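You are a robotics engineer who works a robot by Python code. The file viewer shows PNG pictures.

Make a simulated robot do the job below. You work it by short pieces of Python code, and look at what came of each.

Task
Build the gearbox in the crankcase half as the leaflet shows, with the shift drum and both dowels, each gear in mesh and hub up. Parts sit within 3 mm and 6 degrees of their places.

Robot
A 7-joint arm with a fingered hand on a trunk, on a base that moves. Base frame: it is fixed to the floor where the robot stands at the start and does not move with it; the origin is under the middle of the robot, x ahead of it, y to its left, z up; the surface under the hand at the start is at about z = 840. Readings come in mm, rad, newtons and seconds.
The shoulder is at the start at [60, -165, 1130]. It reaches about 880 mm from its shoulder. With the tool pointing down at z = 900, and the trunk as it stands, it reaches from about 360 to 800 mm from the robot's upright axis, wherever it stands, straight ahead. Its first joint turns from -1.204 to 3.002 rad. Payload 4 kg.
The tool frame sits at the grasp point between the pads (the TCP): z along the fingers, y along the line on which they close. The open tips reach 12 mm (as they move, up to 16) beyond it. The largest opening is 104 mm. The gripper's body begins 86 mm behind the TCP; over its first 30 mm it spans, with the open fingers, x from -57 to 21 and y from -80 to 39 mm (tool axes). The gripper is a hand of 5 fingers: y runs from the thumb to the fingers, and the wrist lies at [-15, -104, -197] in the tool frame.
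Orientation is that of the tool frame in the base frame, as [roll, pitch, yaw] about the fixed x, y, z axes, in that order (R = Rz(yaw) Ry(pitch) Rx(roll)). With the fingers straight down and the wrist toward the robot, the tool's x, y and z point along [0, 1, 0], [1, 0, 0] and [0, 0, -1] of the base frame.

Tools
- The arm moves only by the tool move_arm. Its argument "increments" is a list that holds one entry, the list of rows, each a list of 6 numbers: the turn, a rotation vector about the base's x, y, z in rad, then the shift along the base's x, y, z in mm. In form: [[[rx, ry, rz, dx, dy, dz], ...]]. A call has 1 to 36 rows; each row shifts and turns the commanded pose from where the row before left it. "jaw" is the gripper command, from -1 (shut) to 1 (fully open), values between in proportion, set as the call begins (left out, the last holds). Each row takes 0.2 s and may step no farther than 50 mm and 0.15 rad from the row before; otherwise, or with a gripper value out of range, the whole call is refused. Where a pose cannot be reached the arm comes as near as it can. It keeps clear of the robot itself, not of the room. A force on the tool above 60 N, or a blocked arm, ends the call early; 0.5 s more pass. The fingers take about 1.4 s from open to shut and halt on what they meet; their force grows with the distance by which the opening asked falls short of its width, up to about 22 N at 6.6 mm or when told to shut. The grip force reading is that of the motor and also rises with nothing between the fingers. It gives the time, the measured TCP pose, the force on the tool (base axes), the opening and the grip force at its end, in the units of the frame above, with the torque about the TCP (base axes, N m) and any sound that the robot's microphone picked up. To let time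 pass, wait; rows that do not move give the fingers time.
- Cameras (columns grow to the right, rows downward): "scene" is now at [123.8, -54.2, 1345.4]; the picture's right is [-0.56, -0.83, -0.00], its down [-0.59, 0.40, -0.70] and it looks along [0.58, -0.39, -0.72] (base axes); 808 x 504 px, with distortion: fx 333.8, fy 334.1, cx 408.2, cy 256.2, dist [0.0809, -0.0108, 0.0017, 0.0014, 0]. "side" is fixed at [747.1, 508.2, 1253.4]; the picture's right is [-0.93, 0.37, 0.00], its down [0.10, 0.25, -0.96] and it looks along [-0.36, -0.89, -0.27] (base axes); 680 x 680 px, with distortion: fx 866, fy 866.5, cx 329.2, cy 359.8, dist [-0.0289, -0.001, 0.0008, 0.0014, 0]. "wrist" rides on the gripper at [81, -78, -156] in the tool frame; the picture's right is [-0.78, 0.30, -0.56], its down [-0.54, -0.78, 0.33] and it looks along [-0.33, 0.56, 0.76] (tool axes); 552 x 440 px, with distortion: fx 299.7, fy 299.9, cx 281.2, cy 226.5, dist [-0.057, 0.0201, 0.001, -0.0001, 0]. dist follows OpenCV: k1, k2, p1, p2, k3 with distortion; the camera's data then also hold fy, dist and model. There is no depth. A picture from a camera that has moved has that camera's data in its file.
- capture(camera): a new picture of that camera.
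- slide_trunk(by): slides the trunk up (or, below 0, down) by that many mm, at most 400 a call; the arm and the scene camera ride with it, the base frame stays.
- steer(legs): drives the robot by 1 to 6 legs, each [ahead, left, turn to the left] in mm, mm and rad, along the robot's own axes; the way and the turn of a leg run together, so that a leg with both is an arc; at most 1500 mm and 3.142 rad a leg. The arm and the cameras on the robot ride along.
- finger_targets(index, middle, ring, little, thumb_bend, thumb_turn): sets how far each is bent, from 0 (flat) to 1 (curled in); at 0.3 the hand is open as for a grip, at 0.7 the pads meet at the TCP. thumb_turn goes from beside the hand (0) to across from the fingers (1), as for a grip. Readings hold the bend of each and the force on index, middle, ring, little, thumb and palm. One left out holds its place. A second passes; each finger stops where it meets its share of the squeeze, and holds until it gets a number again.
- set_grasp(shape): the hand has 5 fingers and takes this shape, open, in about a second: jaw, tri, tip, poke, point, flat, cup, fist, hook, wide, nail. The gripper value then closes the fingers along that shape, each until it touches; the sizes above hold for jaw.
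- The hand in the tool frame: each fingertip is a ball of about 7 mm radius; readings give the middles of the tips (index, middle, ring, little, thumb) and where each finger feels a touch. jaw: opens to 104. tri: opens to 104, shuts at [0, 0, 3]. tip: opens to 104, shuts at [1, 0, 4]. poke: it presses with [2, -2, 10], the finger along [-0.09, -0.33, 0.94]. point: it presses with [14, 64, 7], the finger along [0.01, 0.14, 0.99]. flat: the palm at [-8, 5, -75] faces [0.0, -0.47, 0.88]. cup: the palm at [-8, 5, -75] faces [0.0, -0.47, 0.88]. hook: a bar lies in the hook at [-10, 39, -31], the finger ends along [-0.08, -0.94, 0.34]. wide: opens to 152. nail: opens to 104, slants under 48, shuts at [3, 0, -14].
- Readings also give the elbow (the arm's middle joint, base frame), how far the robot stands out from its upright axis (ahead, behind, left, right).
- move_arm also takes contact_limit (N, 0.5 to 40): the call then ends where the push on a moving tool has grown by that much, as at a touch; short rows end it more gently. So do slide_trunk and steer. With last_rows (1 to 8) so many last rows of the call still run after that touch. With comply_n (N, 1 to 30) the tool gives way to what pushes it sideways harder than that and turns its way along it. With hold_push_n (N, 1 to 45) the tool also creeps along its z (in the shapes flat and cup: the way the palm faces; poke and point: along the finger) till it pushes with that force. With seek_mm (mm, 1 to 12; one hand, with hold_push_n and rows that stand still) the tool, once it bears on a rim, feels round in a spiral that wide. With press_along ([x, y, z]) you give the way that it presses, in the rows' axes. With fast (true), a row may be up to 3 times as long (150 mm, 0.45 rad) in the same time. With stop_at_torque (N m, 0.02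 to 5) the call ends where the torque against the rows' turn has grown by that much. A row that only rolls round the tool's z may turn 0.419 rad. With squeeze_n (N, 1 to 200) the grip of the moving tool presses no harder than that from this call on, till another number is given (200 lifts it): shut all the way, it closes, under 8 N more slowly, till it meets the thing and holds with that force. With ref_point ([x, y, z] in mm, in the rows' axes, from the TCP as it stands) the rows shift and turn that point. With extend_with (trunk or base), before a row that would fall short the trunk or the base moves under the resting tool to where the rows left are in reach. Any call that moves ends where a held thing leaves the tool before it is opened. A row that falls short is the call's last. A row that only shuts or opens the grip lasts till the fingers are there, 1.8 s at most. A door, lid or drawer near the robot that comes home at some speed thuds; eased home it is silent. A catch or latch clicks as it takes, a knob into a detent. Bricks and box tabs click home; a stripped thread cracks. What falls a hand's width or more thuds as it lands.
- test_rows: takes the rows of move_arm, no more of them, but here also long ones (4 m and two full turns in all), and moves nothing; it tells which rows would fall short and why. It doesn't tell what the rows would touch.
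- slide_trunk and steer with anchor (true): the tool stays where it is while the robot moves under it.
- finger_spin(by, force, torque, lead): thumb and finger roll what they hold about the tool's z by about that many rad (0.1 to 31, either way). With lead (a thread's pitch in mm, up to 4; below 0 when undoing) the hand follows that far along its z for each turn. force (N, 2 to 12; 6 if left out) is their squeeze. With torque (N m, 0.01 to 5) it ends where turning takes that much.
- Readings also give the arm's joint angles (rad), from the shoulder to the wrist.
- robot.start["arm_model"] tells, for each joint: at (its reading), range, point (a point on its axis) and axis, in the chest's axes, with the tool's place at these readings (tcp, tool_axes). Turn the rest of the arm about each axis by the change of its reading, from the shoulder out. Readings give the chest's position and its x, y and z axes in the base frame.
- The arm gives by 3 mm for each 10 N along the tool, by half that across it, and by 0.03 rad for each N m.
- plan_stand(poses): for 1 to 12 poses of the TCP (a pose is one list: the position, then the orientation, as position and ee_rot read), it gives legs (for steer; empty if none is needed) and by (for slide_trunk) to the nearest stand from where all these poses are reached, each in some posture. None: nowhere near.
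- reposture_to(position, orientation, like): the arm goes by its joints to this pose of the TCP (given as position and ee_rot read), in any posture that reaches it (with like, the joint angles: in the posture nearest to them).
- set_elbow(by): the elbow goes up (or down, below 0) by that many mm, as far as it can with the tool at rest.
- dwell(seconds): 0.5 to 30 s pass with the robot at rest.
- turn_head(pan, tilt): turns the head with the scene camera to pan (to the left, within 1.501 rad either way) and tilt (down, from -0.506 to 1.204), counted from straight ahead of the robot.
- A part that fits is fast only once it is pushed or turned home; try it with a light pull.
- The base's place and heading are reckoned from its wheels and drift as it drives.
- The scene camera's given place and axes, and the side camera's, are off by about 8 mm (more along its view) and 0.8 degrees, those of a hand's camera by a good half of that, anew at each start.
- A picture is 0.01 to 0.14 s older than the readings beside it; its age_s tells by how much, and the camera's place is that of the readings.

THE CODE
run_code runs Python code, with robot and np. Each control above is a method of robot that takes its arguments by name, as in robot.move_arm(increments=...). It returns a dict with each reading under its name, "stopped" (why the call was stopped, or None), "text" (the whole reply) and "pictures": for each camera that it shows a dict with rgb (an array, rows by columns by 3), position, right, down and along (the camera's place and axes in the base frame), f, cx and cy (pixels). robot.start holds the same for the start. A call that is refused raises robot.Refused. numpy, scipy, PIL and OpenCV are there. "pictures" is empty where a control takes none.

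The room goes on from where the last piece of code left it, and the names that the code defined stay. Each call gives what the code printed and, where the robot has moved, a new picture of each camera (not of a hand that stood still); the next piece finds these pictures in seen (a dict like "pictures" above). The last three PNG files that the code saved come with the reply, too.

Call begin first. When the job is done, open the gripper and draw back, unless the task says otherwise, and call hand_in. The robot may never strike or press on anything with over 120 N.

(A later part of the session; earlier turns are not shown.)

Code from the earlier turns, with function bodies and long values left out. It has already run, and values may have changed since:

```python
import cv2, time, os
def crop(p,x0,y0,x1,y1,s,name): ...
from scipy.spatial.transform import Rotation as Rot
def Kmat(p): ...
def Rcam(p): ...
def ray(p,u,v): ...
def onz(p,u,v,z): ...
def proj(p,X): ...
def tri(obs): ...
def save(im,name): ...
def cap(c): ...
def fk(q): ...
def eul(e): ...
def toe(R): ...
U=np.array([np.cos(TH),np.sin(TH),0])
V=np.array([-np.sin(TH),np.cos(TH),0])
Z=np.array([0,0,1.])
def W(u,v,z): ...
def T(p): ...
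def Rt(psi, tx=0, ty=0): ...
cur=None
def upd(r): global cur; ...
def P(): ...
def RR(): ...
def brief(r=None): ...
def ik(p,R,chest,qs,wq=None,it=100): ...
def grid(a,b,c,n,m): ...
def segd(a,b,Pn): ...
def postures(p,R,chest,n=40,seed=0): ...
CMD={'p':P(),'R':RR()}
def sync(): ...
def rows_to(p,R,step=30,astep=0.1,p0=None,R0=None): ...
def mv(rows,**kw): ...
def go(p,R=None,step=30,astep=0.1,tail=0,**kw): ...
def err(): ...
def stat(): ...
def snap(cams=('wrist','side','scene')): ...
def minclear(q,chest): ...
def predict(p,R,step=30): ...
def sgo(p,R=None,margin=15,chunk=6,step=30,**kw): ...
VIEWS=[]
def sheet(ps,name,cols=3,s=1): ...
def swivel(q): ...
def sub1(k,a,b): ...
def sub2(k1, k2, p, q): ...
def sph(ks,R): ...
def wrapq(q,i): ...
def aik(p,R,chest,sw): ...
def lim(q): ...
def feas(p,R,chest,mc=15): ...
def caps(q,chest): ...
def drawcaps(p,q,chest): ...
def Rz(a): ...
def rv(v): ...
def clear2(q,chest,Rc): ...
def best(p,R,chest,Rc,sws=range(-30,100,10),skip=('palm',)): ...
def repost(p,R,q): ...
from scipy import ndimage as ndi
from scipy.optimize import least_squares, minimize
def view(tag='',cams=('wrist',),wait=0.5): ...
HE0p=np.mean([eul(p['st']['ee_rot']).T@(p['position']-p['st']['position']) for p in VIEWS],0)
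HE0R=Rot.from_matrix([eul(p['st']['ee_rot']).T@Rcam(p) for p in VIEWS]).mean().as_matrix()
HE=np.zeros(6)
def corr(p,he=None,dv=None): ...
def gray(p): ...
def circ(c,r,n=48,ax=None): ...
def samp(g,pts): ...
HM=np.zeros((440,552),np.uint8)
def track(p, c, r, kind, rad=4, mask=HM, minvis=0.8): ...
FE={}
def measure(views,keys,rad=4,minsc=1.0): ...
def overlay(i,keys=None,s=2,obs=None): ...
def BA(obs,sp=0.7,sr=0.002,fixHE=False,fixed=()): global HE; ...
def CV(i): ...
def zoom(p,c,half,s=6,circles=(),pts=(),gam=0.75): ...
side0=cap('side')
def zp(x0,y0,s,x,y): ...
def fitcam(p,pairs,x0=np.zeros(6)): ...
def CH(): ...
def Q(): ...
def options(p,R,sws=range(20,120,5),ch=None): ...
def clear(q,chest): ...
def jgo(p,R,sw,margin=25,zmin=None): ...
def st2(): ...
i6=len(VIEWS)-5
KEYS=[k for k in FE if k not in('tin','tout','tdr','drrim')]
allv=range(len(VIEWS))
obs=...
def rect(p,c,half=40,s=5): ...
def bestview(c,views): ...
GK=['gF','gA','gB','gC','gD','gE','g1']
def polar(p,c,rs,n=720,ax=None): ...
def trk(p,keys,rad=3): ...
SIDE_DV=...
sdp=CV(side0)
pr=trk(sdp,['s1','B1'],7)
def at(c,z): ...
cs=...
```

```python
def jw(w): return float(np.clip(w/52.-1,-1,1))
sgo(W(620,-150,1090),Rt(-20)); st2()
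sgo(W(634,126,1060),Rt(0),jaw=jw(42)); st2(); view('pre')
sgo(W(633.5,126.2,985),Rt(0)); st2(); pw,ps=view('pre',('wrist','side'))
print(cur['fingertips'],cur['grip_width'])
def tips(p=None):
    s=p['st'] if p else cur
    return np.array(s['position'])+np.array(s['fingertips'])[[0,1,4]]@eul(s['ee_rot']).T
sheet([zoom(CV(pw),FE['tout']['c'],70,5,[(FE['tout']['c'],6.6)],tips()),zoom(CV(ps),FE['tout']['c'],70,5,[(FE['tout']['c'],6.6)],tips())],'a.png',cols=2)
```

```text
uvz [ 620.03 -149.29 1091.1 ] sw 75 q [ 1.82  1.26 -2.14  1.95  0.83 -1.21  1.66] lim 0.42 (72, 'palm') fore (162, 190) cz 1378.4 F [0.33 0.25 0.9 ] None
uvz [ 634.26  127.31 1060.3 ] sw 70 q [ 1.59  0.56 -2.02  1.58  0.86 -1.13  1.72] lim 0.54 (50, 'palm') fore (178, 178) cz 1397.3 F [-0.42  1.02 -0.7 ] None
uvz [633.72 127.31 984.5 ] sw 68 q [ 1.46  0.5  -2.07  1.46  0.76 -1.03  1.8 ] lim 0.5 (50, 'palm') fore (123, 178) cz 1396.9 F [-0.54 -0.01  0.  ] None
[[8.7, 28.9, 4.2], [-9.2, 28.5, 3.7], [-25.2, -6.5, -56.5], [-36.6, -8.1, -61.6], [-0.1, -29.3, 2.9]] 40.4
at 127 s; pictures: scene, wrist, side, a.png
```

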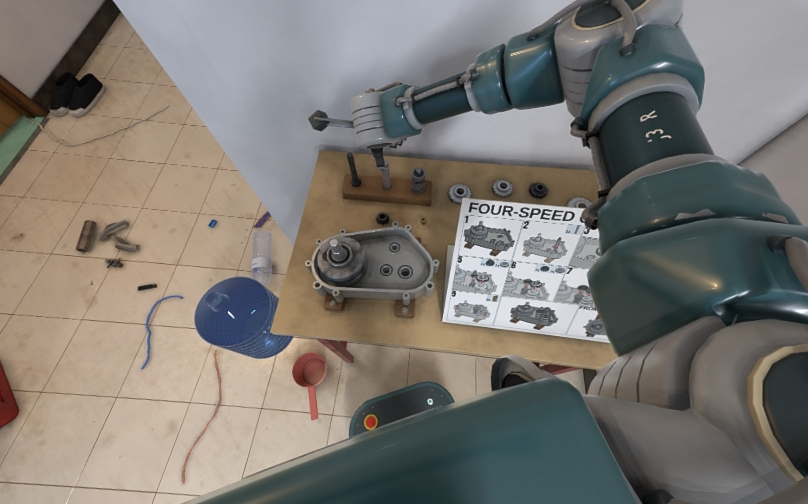

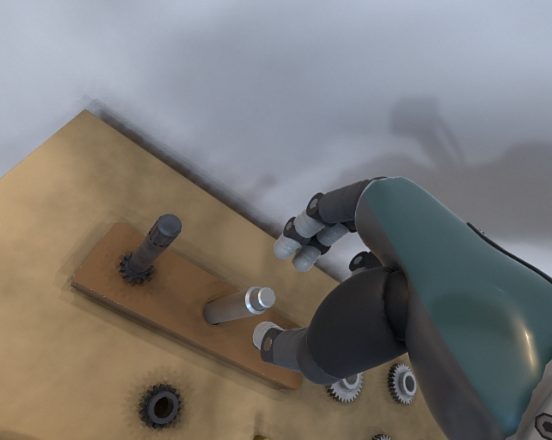

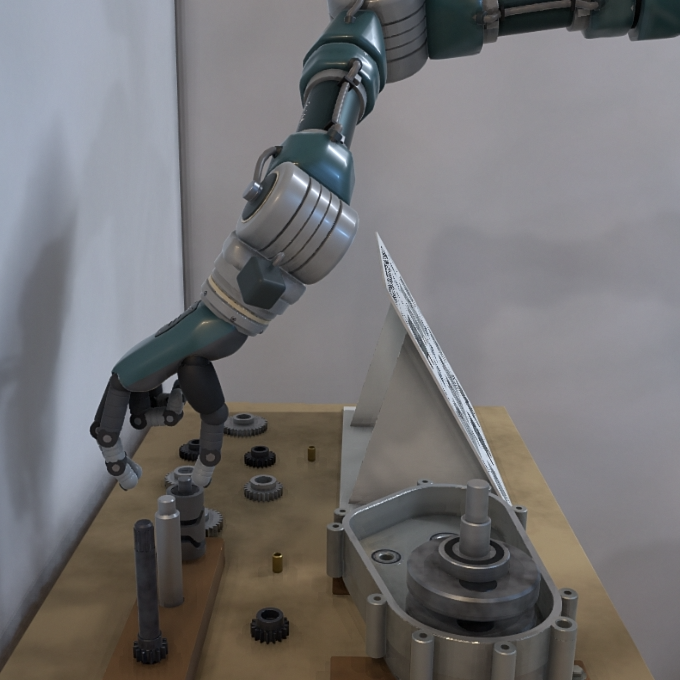

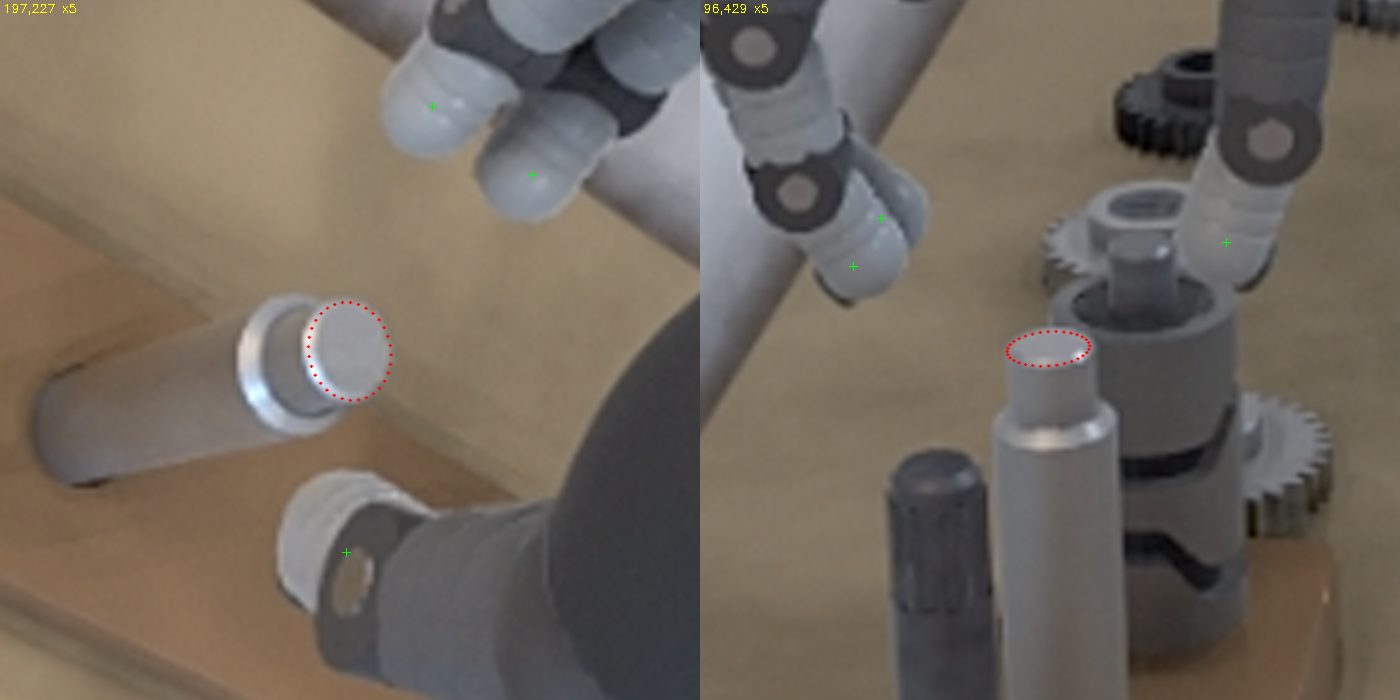

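```python
def loc(p,keys=None,rad=3,sp=0.7,sr=0.0015,mask=HM,pr=True):
    # refine this wrist view's pose on known features, give the tool pose
    p['dv']=np.zeros(6); use={}
    for it in range(2):
        pc=CV(p); use={}
        for k in keys or STATIC:
            t=track(pc,FE[k]['c'],FE[k]['r'],FE[k]['kind'],rad if it==0 else 1.5,mask=mask)
            if t and t[2]>1.3 and abs(t[1]-1)<0.12: use[k]=t[0]
        if not use: break
        X=np.array([FE[k]['c'] for k in use]); uv=np.array(list(use.values()))
        o=least_squares(lambda x:np.r_[((proj(corr(p,HE,x),X)-uv)/0.15).ravel(),x[:3]/sr,x[3:]/sp],p['dv'],loss='soft_l1',x_scale=[.001]*3+[.5]*3)
        p['dv']=o.x
    pc=CV(p); Rtool=Rcam(pc)@rv(HE[:3]).T@HE0R.T; tcp=pc['position']-Rtool@(HE0p+HE0R@HE[3:]); p['tcp']=tcp; p['Rtool']=Rtool
    if pr: print('loc',{k:round(float(np.linalg.norm(proj(pc,FE[k]['c'])[0]-v)),2) for k,v in use.items()},'tcp',T(tcp),'-cmd',T(tcp-p['cp']),'R',np.degrees(T(Rot.from_matrix(Rtool@p['cR'].T).as_rotvec())))
    return tcp,Rtool
STATIC=[k for k in KEYS]
loc(pw)
go(W(633.0,125.6,941.5),step=15); pw,ps=view('pre',('wrist','side')); loc(pw,['g1','gA','gB','d1'])
r=mv([[0.]*6],jaw=-1,squeeze_n=15); r=mv([[0.]*6]*3); print(r['text'])
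pw2,ps2=view('grip',('wrist','side'))
sheet([zoom(CV(x),P(),70,4,[(FE['tout']['c'],6.6)]) for x in (pw,ps,pw2,ps2)],'a.png',cols=2)
```

```text
loc {'g1': 0.01} tcp [634.62 127.68 984.92] -cmd [ 1.12  1.48 -0.08] R [-0.01 -0.08  0.12]
loc {'g1': 0.04, 'gA': 0.06} tcp [633.29 128.05 941.87] -cmd [0.29 2.45 0.37] R [-0.02 -0.2   0.02]
time: 131.8
position: [632.9, -125.1, 940.9]
ee_rot: [3.14, 0.002, 1.178]
ft_force: [0.8, -0.3, -0.6]
mean force: [0.41, 0.22, 0.19]
ft_torque: [0.05, 0.02, -0.02]
grip_width: 13.0
gripper_force: 12.4
shape: tri
bend: [0.7, 0.65, 1.0, 1.0, 0.64, 1.0]
finger forces: [3.6, 6.1, 0.0, 0.1, 8.8, 0.1]
fingertips: [[9.4, 8.6, 3.0], [-8.9, 14.3, 3.9], [-24.2, -6.7, -61.8], [-35.9, -8.4, -68.1], [0.6, -15.1, 1.5]]
touch: [[5.5, 5.3, 4.7], [-8.9, 9.6, 3.8], -, -, [-1.1, -8.9, 1.8]]
joint angles: [1.365, 0.463, -2.066, 1.363, 0.693, -0.983, 1.831]
elbow: [367.4, -302.2, 1325.0]
joints allow a turn about the tool's z of: [1.396, -0.873]
trunk travel left (down, up): [-890.0, 20.0]
robot x, y, heading: [1.1, 0.1, -0.0]
stands out: [682.0, 240.0, 240.0, 384.0]
chest position: [5.5, -3.3, 1396.8]
chest axes: [[1.0, 0.0, -0.0033], [0.0, 1.0, 0.0021], [0.0033, -0.0021, 1.0]]
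head pan, tilt: [-0.302, 1.15]
at 132 s; pictures: scene, wrist, side, a.png
```

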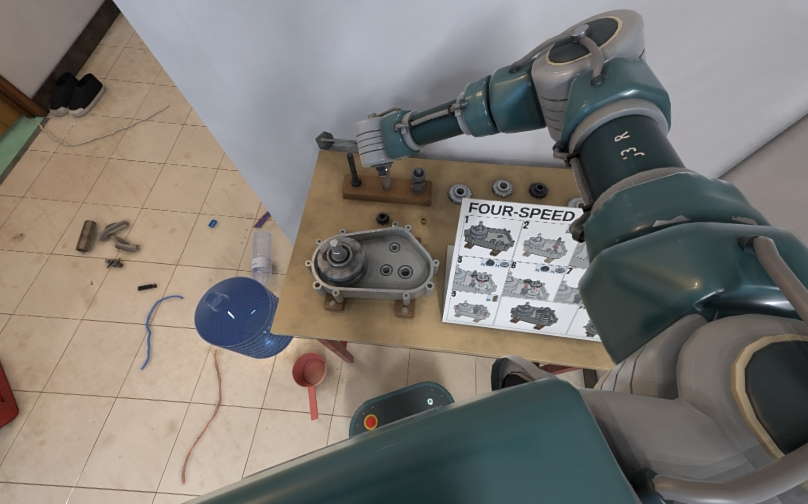

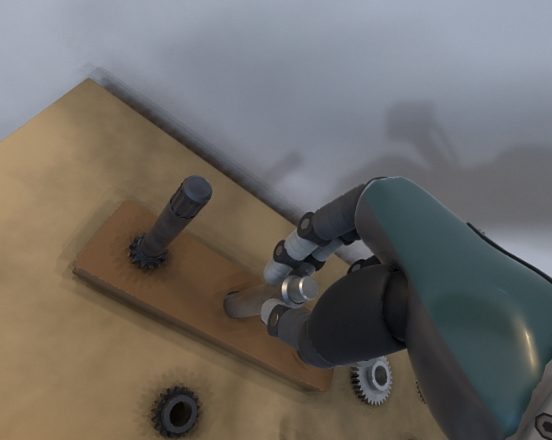

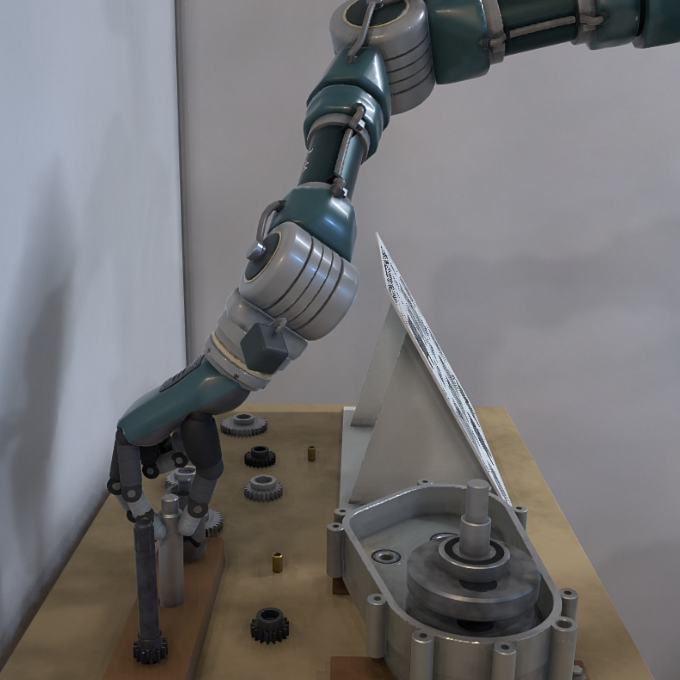

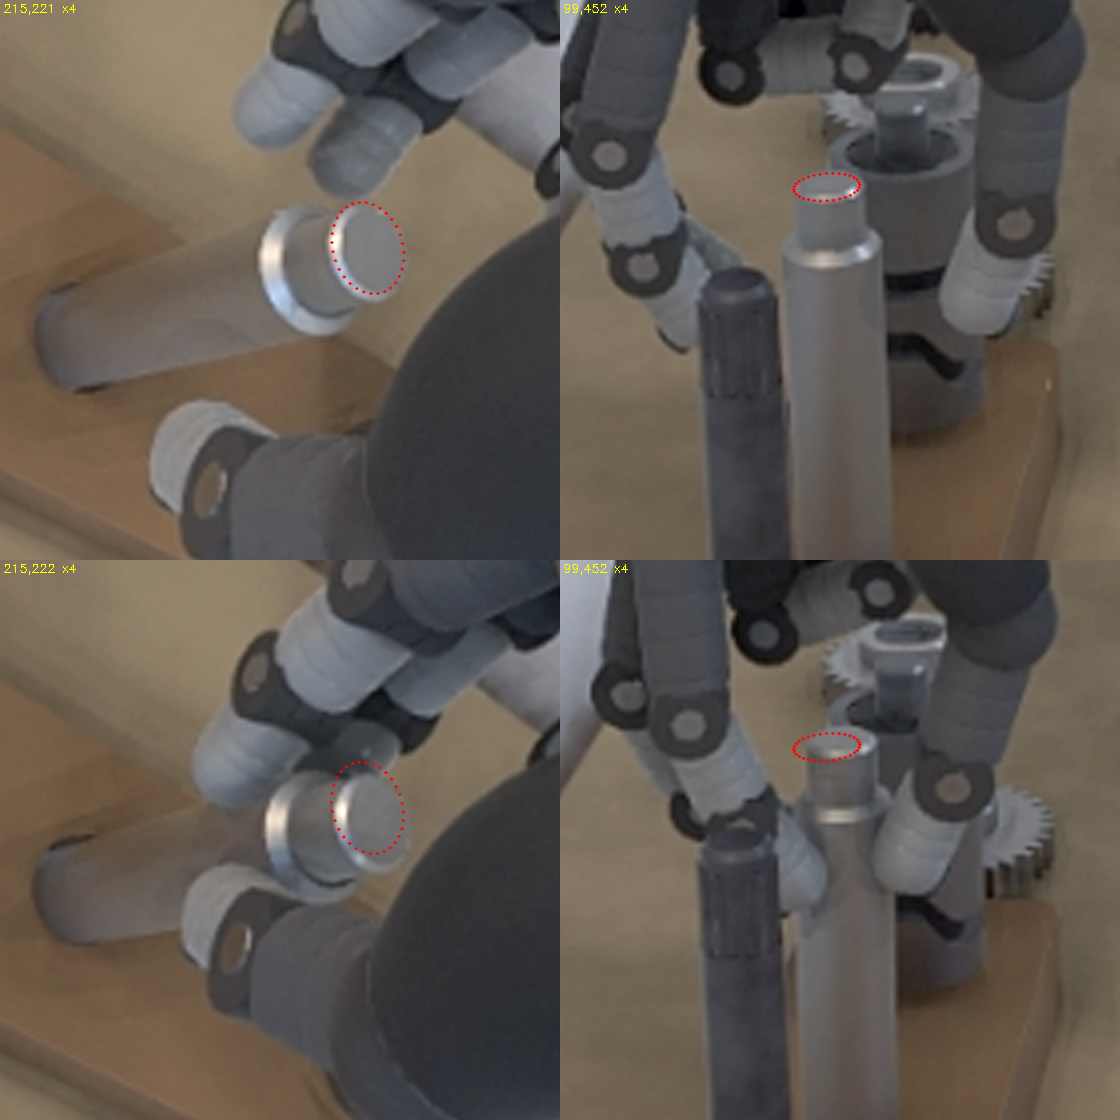

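```python
def gripinfo():
    print('w',cur['grip_width'],'gf',cur['gripper_force'],'ff',cur['finger forces'],'tips',[cur['fingertips'][i] for i in (0,1,4)],'touch',cur.get('touch'),'F',T(cur.get('mean force',cur['ft_force'])))
mv([[0.]*6],jaw=jw(32)); go(CMD['p']-2.8*V+0.5*U,tail=2); pw=view('pre'); loc(pw,['g1','gA','gB','d1'])
r=mv([[0.]*6],jaw=-1,squeeze_n=15); r=mv([[0.]*6]*3); gripinfo()
pw2,ps2=view('grip',('wrist','side'))
sheet([zoom(CV(x),P(),70,4,[(FE['tout']['c'],6.6)]) for x in (pw2,ps2)],'a.png',cols=2)
```

```text
loc {'g1': 0.02} tcp [634.19 125.07 942.68] -cmd [0.69 2.27 1.18] R [-0.1  -0.13  0.04]
w 13.6 gf 10.2 ff [4.0, 6.7, 0.1, 0.0, 9.7, 0.0] tips [[9.8, 12.4, 3.6], [-9.0, 11.4, 4.5], [0.3, -15.5, 3.0]] touch [[7.1, 8.1, 3.1], [-5.0, 8.3, 5.1], None, None, [1.2, -10.2, 2.3]] F [-0.01 -0.26  0.42]
at 138 s; pictures: scene, wrist, side, a.png
```

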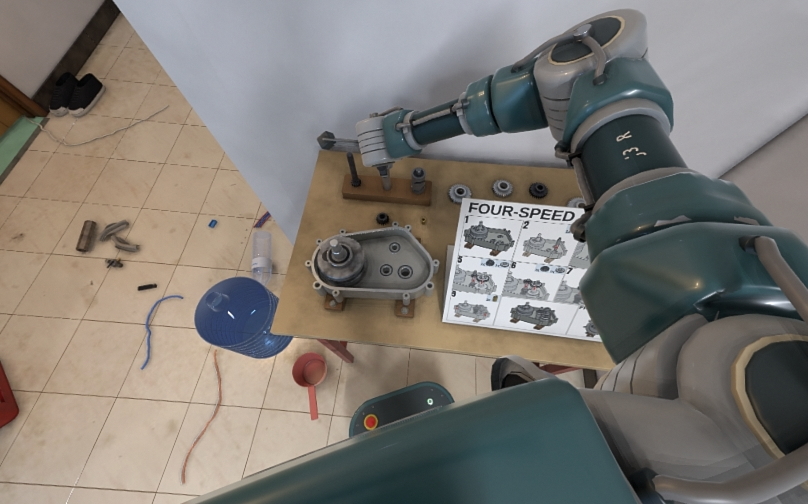

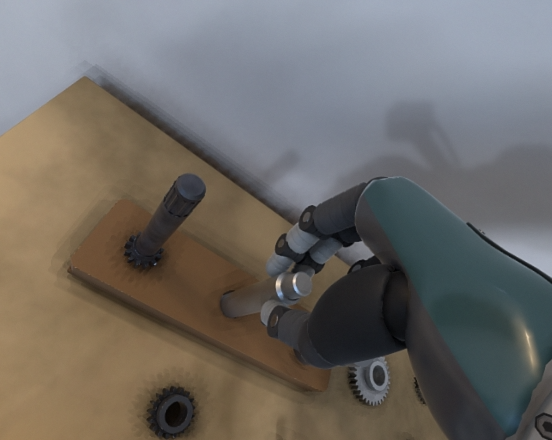

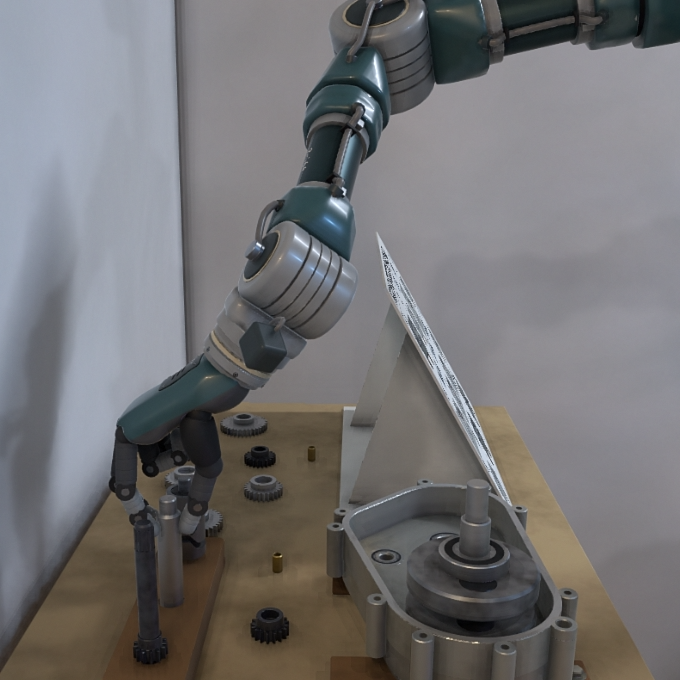

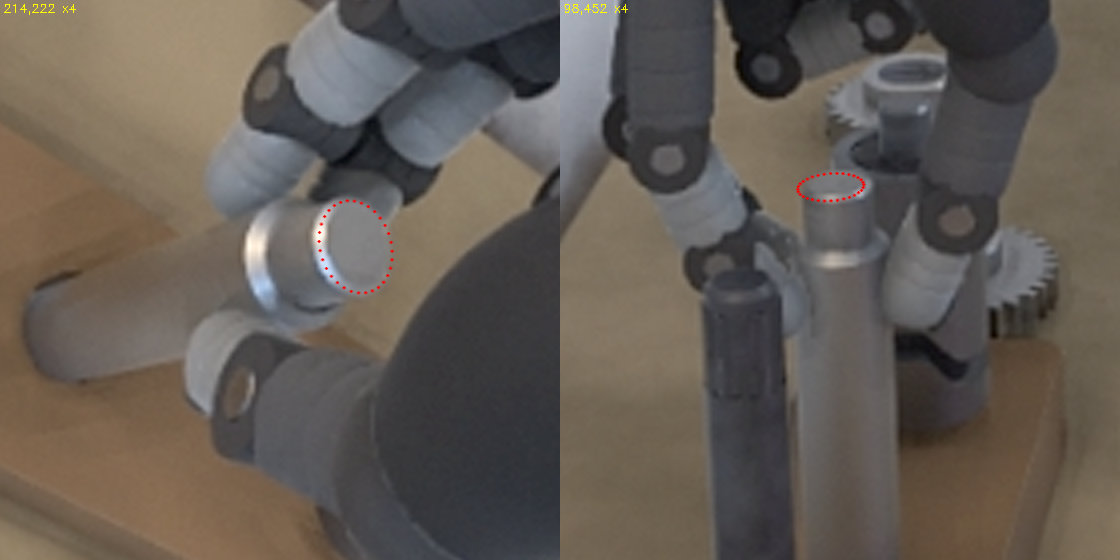

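```python
go(CMD['p']+12*Z,step=3,tail=3); gripinfo()
go(CMD['p']+45*Z,step=6,tail=3); gripinfo()
pw,ps=view('held',('wrist','side'))
sheet([zoom(CV(x),P()-35*Z,100,4) for x in (pw,ps)],'a.png',cols=2)
```

```text
w 12.7 gf 14.4 ff [6.3, 8.2, 0.0, 0.0, 12.6, 0.0] tips [[9.2, 11.7, 4.0], [-8.8, 11.2, 3.5], [0.3, -15.5, 3.0]] touch [[5.6, 7.4, 3.9], [-5.9, 8.6, 4.4], None, None, [1.3, -9.5, 2.5]] F [-0.03 -0.43 -2.31]
w 12.7 gf 15.0 ff [5.3, 7.3, 0.1, 0.0, 12.5, 0.0] tips [[7.8, 11.6, 3.4], [-10.2, 11.3, 3.1], [-0.8, -14.8, 2.8]] touch [[5.6, 7.6, 3.1], [-7.3, 6.7, 4.3], None, None, [-0.1, -9.5, 2.9]] F [ 0.23  0.17 -2.55]
at 142 s; pictures: scene, wrist, side, a.png
```

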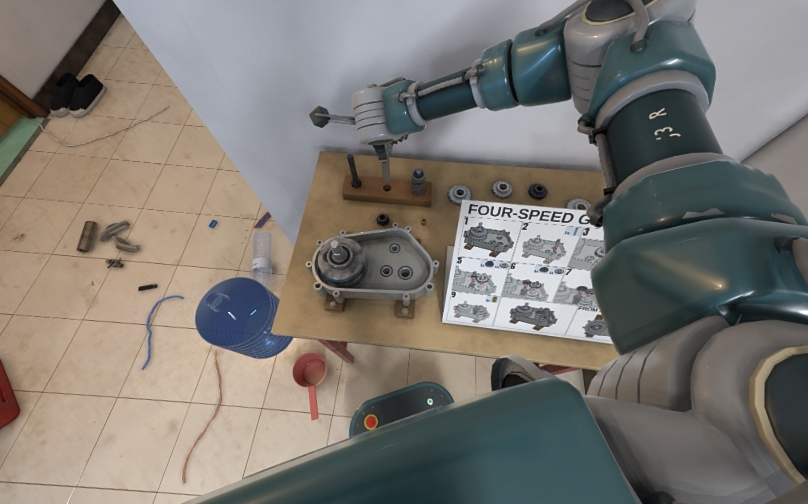

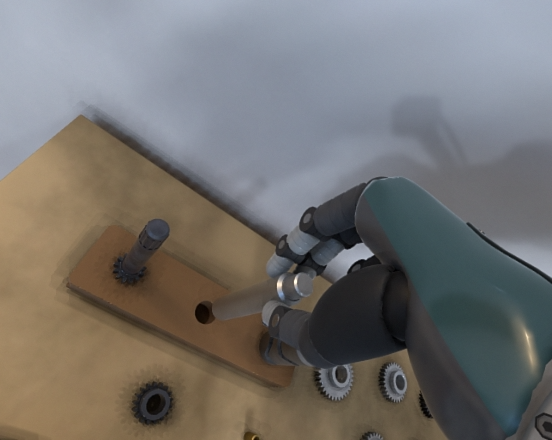

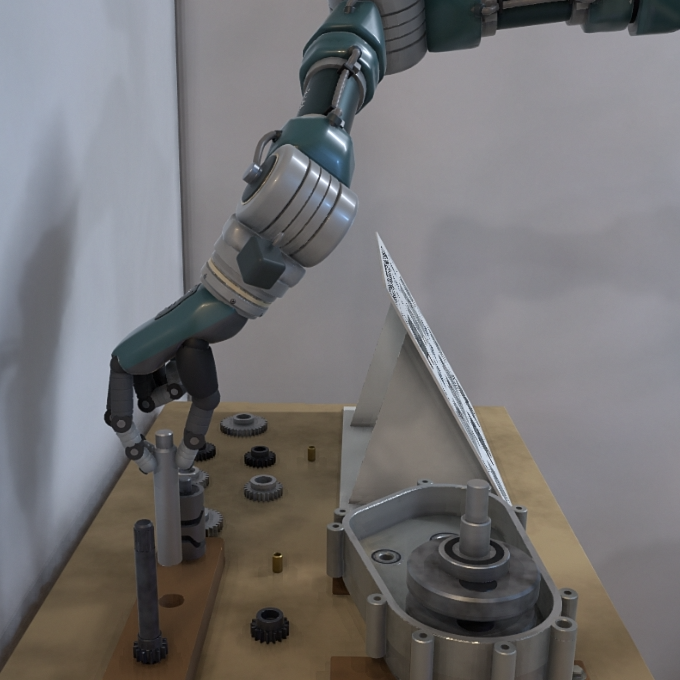

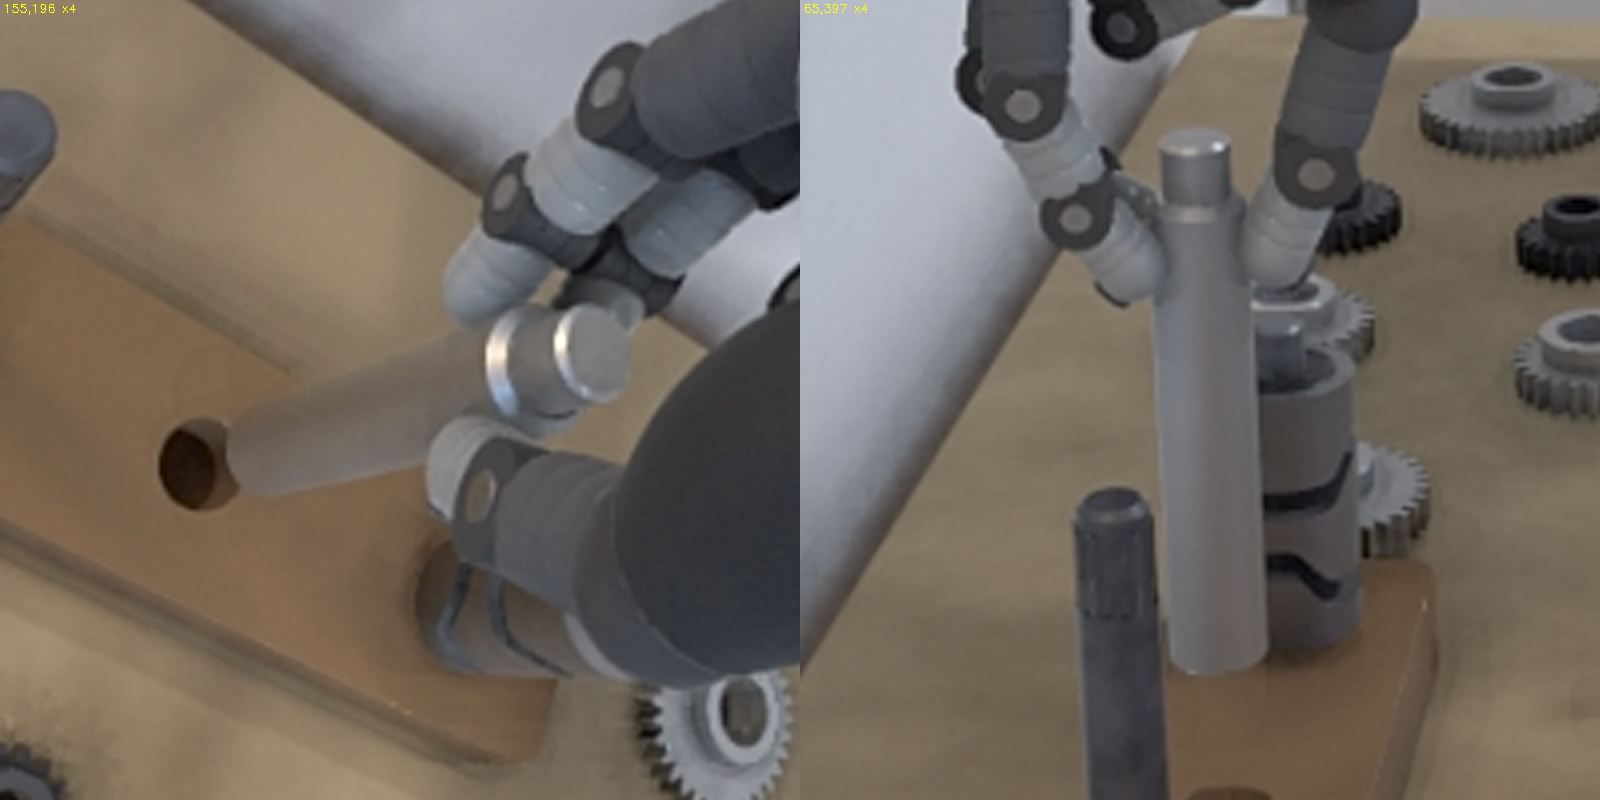

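```python
def colim(p):
    if 'c' not in p: p['c']=ndi.gaussian_filter(np.sqrt(p['rgb'].astype(float))*16,(0.6,0.6,0))
    return p['c']
def axis_of(x): d=Z+x[3]*U+x[4]*V; return d/np.linalg.norm(d)
def mpts(p,x,model):
    # x: point (3) + tilt (2); model items: ('side',h0,h1,r) or ('ring',h,r,half) with h along the axis from the point
    a=x[:3]; d=axis_of(x); X=[];Nn=[]
    for m in model:
        if m[0]=='side':
            for h in np.linspace(m[1],m[2],max(2,int(abs(m[2]-m[1])/2))):
                c=a+h*d; w=p['position']-c; w=w-d*(w@d); L=np.linalg.norm(w); w/=L; t=np.cross(d,w); cs=m[3]/L
                for s in (m[4] if len(m)>4 else (1,-1)):
                    n=cs*w+s*np.sqrt(1-cs*cs)*t; X.append(c+m[3]*n); Nn.append(d)
        else:
            c=a+m[1]*d; w=p['position']-c; w=w-d*(w@d); w/=np.linalg.norm(w); t=np.cross(d,w)
            lo,hi={'near':(-70,70),'far':(110,250),'all':(0,350)}.get(m[3],m[3]) if isinstance(m[3],str) else m[3]
            for an in np.radians(np.linspace(lo,hi,int((hi-lo)/10)+1)):
                n=np.cos(an)*w+np.sin(an)*t; X.append(c+m[2]*n); Nn.append(np.cross(d,n))
    X=np.array(X); uv=proj(p,X); tt=proj(p,X+0.1*np.array(Nn))-uv; tt/=np.linalg.norm(tt,axis=1)[:,None]
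    return uv,np.stack([tt[:,1],-tt[:,0]],1)
def edges(p,uv,n,rad):
    c=colim(p); ts=np.arange(-rad-1,rad+1.01,0.25); q=uv[:,None,:]+ts[None,:,None]*n[:,None,:]; tt=np.stack([-n[:,1],n[:,0]],1)[:,None,:]
    pr=np.stack([sum(samp(c[...,k],q+o*tt) for o in(-1,0,1))/3 for k in range(3)],-1)
    g=pr[:,4:]-pr[:,:-4]; gm=g.mean(-1,keepdims=True); g=np.sqrt((gm[...,0])**2+4*((g-gm)**2).sum(-1)); ts=ts[2:-2]
    gw=g*np.exp(-0.5*(ts/(rad*1.2))**2); j=np.clip(gw.argmax(1),1,len(ts)-2); i=np.arange(len(uv))
    y0,y1,y2=g[i,j-1],g[i,j],g[i,j+1]; den=y0-2*y1+y2; off=np.clip(np.where(den<-1e-6,0.5*(y0-y2)/np.where(den<-1e-6,den,-1),0),-1,1)
    t=ts[j]+0.25*off; h,w=c.shape[:2]
    ok=(y1>3)&(np.abs(t)<rad)&(uv[:,0]>2)&(uv[:,0]<w-3)&(uv[:,1]>2)&(uv[:,1]<h-3)
    return uv+t[:,None]*n,np.where(ok,np.minimum(1,y1/10),0)
def fitbody(cams,models,x0,rads=(5,3,2,1.5),sig=(5,5,5,0.05,0.05),extra=None):
    x=np.array(x0,float); x00=x.copy(); sig=np.array(sig,float); ne=0 if extra is None else len(extra)
    mod=(lambda y:models) if extra is None else (lambda y:models(y[5:]))
    if ne: x=np.r_[x,extra]; x00=x.copy(); sig=np.r_[sig,[2]*ne]
    for rad in rads:
        E=[]
        for p,m in zip(cams,mod(x)):
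            uv,n=mpts(p,x,m); e,w=edges(p,uv,n,rad); E.append((e,w,n))
        def f(y):
            return np.concatenate([(((mpts(p,y,m)[0]-e)*n).sum(1)*w)/0.4 for p,m,(e,w,n) in zip(cams,mod(y),E)]+[(y-x00)/sig])
        o=least_squares(f,x,loss='cauchy',x_scale=np.r_[1,1,1,.01,.01,[1]*ne],max_nfev=12); x=o.x
    sd_=np.sqrt(np.diag(np.linalg.pinv(o.jac.T@o.jac)))
    return x,sd_,E
def showfit(p,x,m,E,half,s,c=None):
    uv,n=mpts(p,x,m); cc=(uv.max(0)+uv.min(0))/2 if c is None else proj(p,c)[0]; im=zoom(p,cc,half,s)
    hx,hy=(half,half) if np.isscalar(half) else half; o=np.array([int(round(cc[0]-hx)),int(round(cc[1]-hy))])
    for q in uv: cv2.circle(im,tuple(((q-o)*s*16).astype(int)),16,(255,0,0),-1,cv2.LINE_AA,4)
    if E is not None:
        for q,w in zip(E[0],E[1]):
            if w>0: cv2.circle(im,tuple(((q-o)*s*16).astype(int)),12,(0,255,0),-1,cv2.LINE_AA,4)
    return im
sgo(W(600,120,1060),step=20); sgo(W(470,70,1060),step=20); st2()
sgo(W(394,54.5,1055),step=20); st2(); gripinfo()
pw,ps=view('held',('wrist','side')); CASEK=['bd','bi','bo','crank','s2','s3','s4','s5','s6','s7','s8','B2','g1','d1']
tcp,Rtool=loc(pw,CASEK)
def mout(e): return [[('side',-40,-e[0]+4,e[1]),('ring',-e[0]+0.7,e[1],'near'),('ring',-0.7,e[2],'far'),('side',-2,-10,e[2])]]*2
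x,sd_,E=fitbody([CV(pw),CV(ps)],lambda e:[[('side',-40,-110,e[1]),('ring',-e[0]+0.7,e[1],'near'),('ring',-0.7,e[2],'far'),('side',-2,-10,e[2])]]*2,np.r_[tcp+19.5*Z-1*U,0,0],extra=[115,9.5,7])
print(T(x[:3]),np.degrees(x[3:5]),x[5:],sd_)
m=[('side',-40,-110,x[6]),('ring',-x[5]+0.7,x[6],'near'),('ring',-0.7,x[7],'far'),('side',-2,-10,x[7])]
sheet([showfit(CV(pw),x,m,E[0],(90,110),4),showfit(CV(ps),x,m,E[1],(90,110),4)],'a.png',cols=2)
```

```text
uvz [ 469.33   71.33 1060.9 ] sw 74 q [ 1.54  0.71 -2.09  2.17  0.62 -1.44  2.11] lim 0.34 (61, 'palm') fore (160, 258) cz 1413.9 F [-0.98  0.03 -2.7 ] None
uvz [ 393.87   56.21 1054.8 ] sw 77 q [ 1.48  0.67 -2.12  2.37  0.56 -1.64  2.28] lim 0.14 (47, 'palm') fore (179, 256) cz 1406.4 F [ 0.02  0.22 -2.1 ] None
w 12.2 gf 14.9 ff [5.2, 8.3, 0.0, 0.0, 12.5, 0.1] tips [[7.8, 11.6, 3.4], [-10.2, 11.3, 3.1], [-0.8, -14.8, 2.8]] touch [[5.9, 7.9, 2.6], [-7.1, 7.2, 5.6], None, None, [0.1, -9.3, 3.2]] F [ 0.02  0.22 -2.1 ]
loc {'bd': 0.11, 'bi': 0.01, 'bo': 0.04, 'crank': 0.07, 's2': 0.06, 's4': 0.09, 's5': 0.12, 's6': 0.05, 's7': 0.09, 'B2': 0.11, 'g1': 0.02, 'd1': 0.11} tcp [ 394.5    56.23 1054.17] -cmd [ 0.5   1.73 -0.83] R [-0.09 -0.1   0.02]
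[ 393.4    56.08 1073.76] [-0.38 -0.32] [112.88   9.92   7.09] [0.1  0.19 0.25 0.   0.   0.31 0.05 0.11]
at 149 s; pictures: scene, wrist, side, a.png
```

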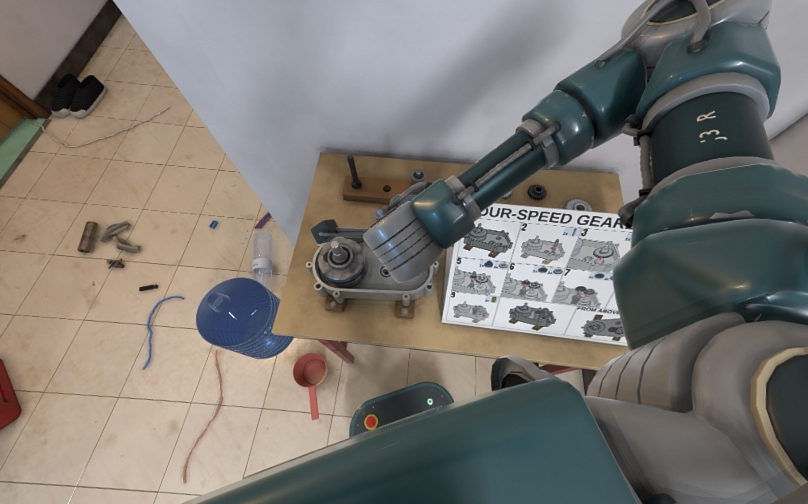

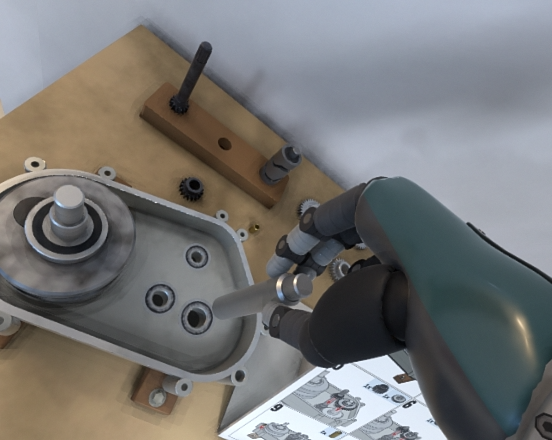

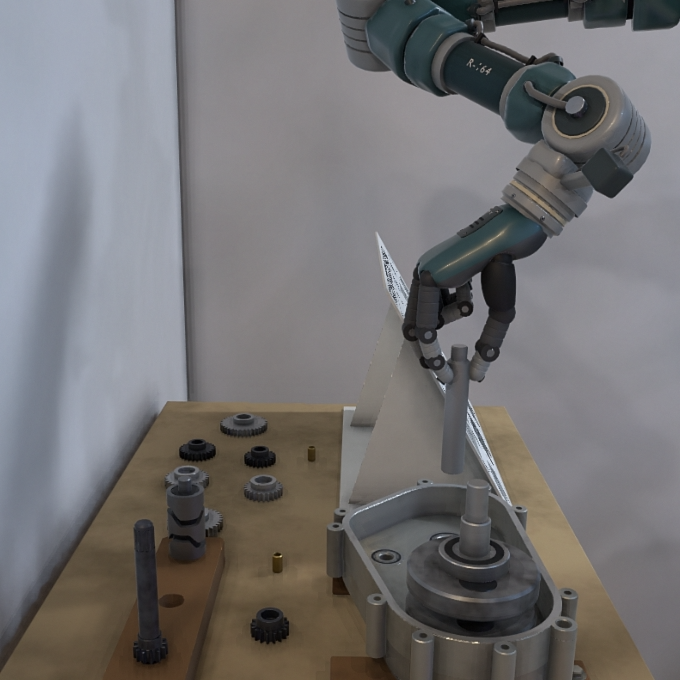

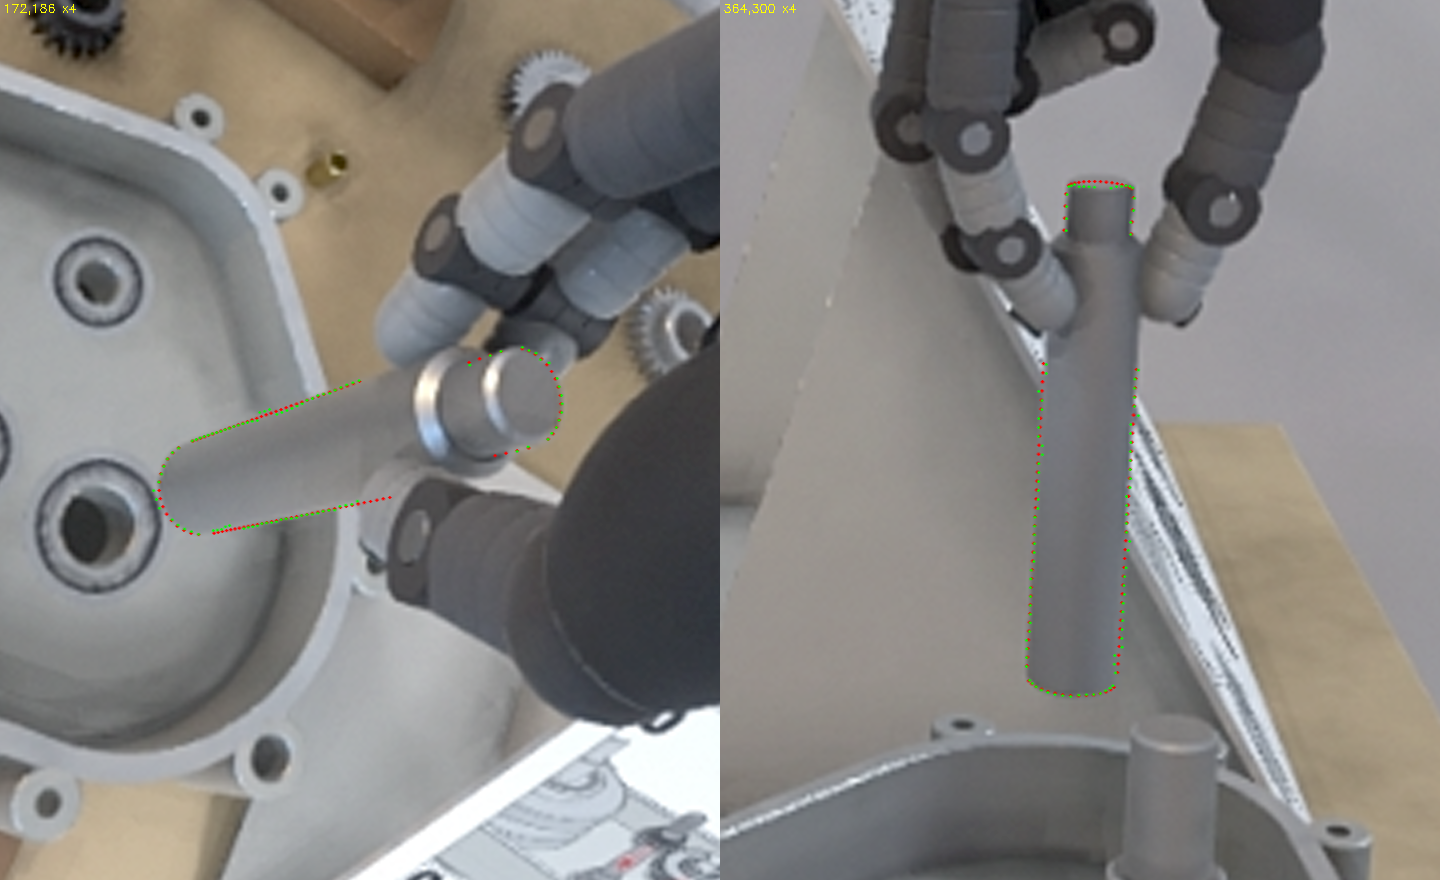

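```python
HELD={}
def sethold(pt,ax,pw): HELD['p']=pw['Rtool'].T@(pt-pw['tcp']); HELD['a']=pw['Rtool'].T@ax; print('held in tool',HELD['p'],np.degrees(HELD['a'][:2]))
def heldnow(pw): return pw['tcp']+pw['Rtool']@HELD['p'], pw['Rtool']@HELD['a']
def aim(pw,target,level=True,step=8,gain=1,**kw):
    pt,ax=heldnow(pw); w=np.cross(ax,Z) if level else np.zeros(3); Rw=rv(w)
    newtcp=target-Rw@(pt-pw['tcp']); d=(newtcp-pw['tcp'])*gain
    return go(CMD['p']+d,Rw@CMD['R'],step=step,**kw)
def chk(target,keys=None,cams=('wrist',)):
    v=view('chk',cams); pw=v if len(cams)==1 else v[0]; loc(pw,keys or CASEK); pt,ax=heldnow(pw)
    print('   held-target',T(pt-target),'tilt',np.degrees(T(ax)[:2]),'F',T(cur['mean force'])); return v
sethold(x[:3]-x[5]*axis_of(x),axis_of(x),pw)
tg=FE['bo']['c'].copy()
aim(pw,tg+25*Z,step=12); pw=chk(tg)
aim(pw,tg+4*Z,step=6); pw=chk(tg,[k for k in CASEK if k!='bo'])
pt,ax=heldnow(pw)
save(zoom(CV(pw),tg,45,10,[(pt+0.7*ax,9.9),(tg,10.2)]),'a.png')
```

```text
held in tool [ 0.61 -0.52 93.28] [-0.4  -0.28]
loc {'bd': 0.06, 'bi': 0.06, 'bo': 0.05, 'crank': 0.09, 's2': 0.17, 's4': 0.03, 's5': 0.07, 's6': 0.05, 's7': 0.02, 'B2': 0.04, 'g1': 0.11, 'd1': 0.19} tcp [ 396.18   53.9  1008.78] -cmd [ 2.    1.38 -0.98] R [0.2  0.12 0.01]
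   held-target [ 1.13  0.11 24.85] tilt [ 0.23 -0.29] F [-0.1   0.29 -2.7 ]
loc {'bd': 0.15, 'bi': 0.05, 'crank': 0.21, 's2': 0.1, 's4': 0.16, 's5': 0.03, 's6': 0.11, 's7': 0.08, 'B2': 0.13, 'g1': 0.02, 'd1': 0.16} tcp [394.03  54.44 987.83] -cmd [ 1.35  1.56 -1.1 ] R [ 0.09 -0.02  0.  ]
   held-target [-0.42  0.    3.88] tilt [-0.14  0.11] F [-0.05  0.38 -2.31]
at 152 s; pictures: scene, wrist, side, a.png
```

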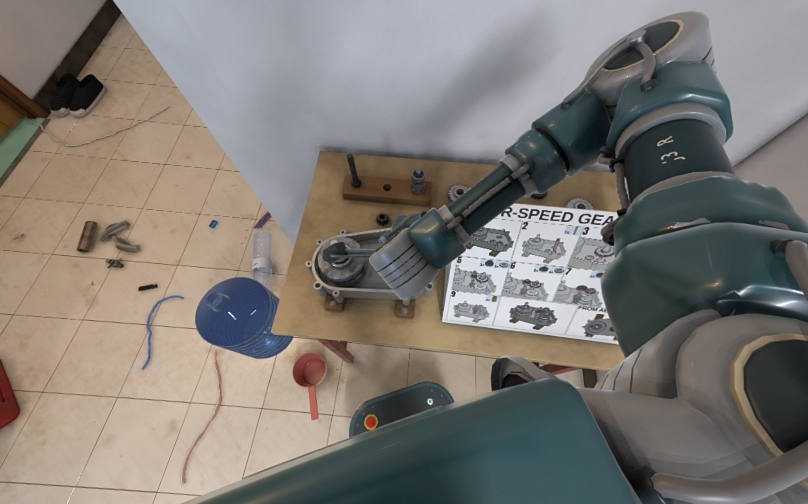

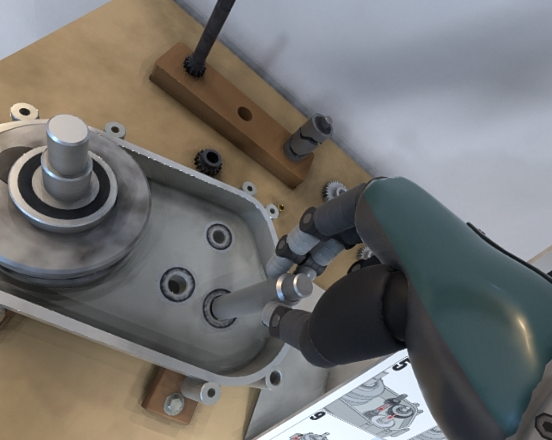

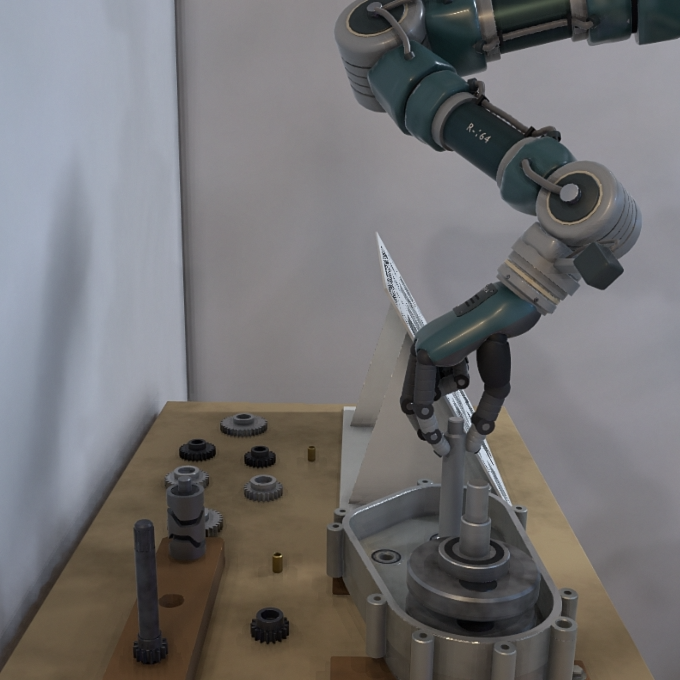

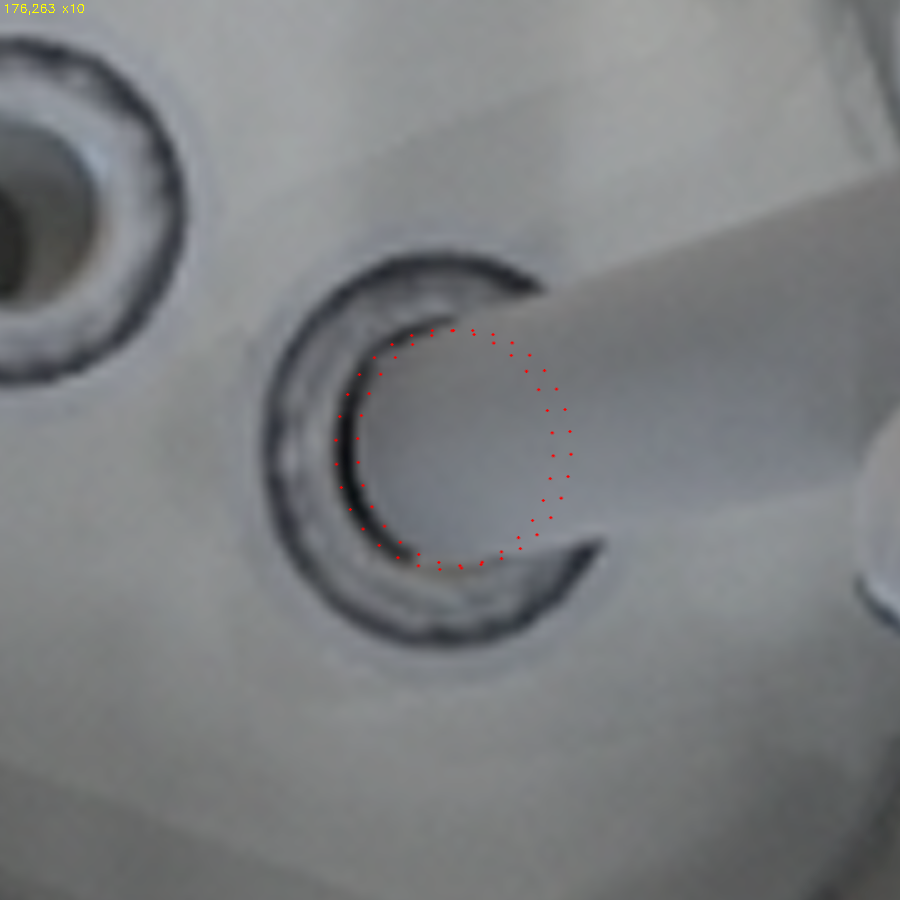

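```python
def down(d,step=1.5,lim_=4,tail=0):
    z0=CMD['p'].copy()
    r=go(CMD['p']-d*Z,step=step,contact_limit=lim_)
    if r['stopped']: CMD['p'][:2]=z0[:2]
    upd(robot.dwell(seconds=0.5)); print('down: z',round(P()[2],1),'moved',round(z0[2]-P()[2],1),'F',T(cur['mean force']),'Tq',T(cur['ft_torque']),r.get('sound',''))
    return r
r=down(10); print(r['text'])
pw=chk(tg,[k for k in CASEK if k!='bo'])
```

```text
down: z 979.7 moved 9.2 F [ 0.18 -0.08 -2.61] Tq [ 0.   -0.01  0.03] 
time: 153.7
position: [384.0, -100.8, 979.7]
ee_rot: [-3.138, 0.009, 1.177]
ft_force: [-0.2, -0.4, -2.9]
ft_torque: [0.0, 0.0, -0.01]
grip_width: 12.2
gripper_force: 15.5
shape: tri
bend: [0.67, 0.68, 1.0, 1.0, 0.65, 1.0]
finger forces: [5.4, 8.4, 0.0, 0.0, 12.4, 0.0]
fingertips: [[7.8, 11.6, 3.4], [-10.2, 11.3, 3.1], [-24.9, -3.6, -65.4], [-37.2, -6.2, -70.8], [-0.8, -14.8, 2.8]]
touch: [[6.4, 7.6, 3.2], [-7.2, 7.0, 4.7], -, -, [0.2, -9.3, 3.5]]
joint angles: [1.337, 0.625, -2.196, 2.227, 0.403, -1.567, 2.323]
elbow: [336.5, -350.8, 1321.9]
joints allow a turn about the tool's z of: [1.047, -1.396]
trunk travel left (down, up): [-896.0, 14.0]
robot x, y, heading: [1.1, 0.1, -0.0]
stands out: [431.0, 240.0, 240.0, 430.0]
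chest position: [3.0, -1.1, 1400.5]
chest axes: [[1.0, 0.0, -0.0024], [0.0, 1.0, 0.0023], [0.0024, -0.0023, 1.0]]
head pan, tilt: [-0.302, 1.15]
loc {'bd': 0.14, 'bi': 0.03, 'crank': 0.05, 's2': 0.12, 's4': 0.04, 's5': 0.07, 's6': 0.04, 's7': 0.08, 'B2': 0.16, 'g1': 0.07, 'd1': 0.22} tcp [393.99  53.04 978.72] -cmd [ 1.32  0.16 -0.21] R [ 0.02 -0.14 -0.01]
   held-target [-0.26 -1.5  -5.23] tilt [-0.26  0.18] F [ 0.94 -0.11 -2.56]
at 155 s; pictures: scene, wrist, side
```

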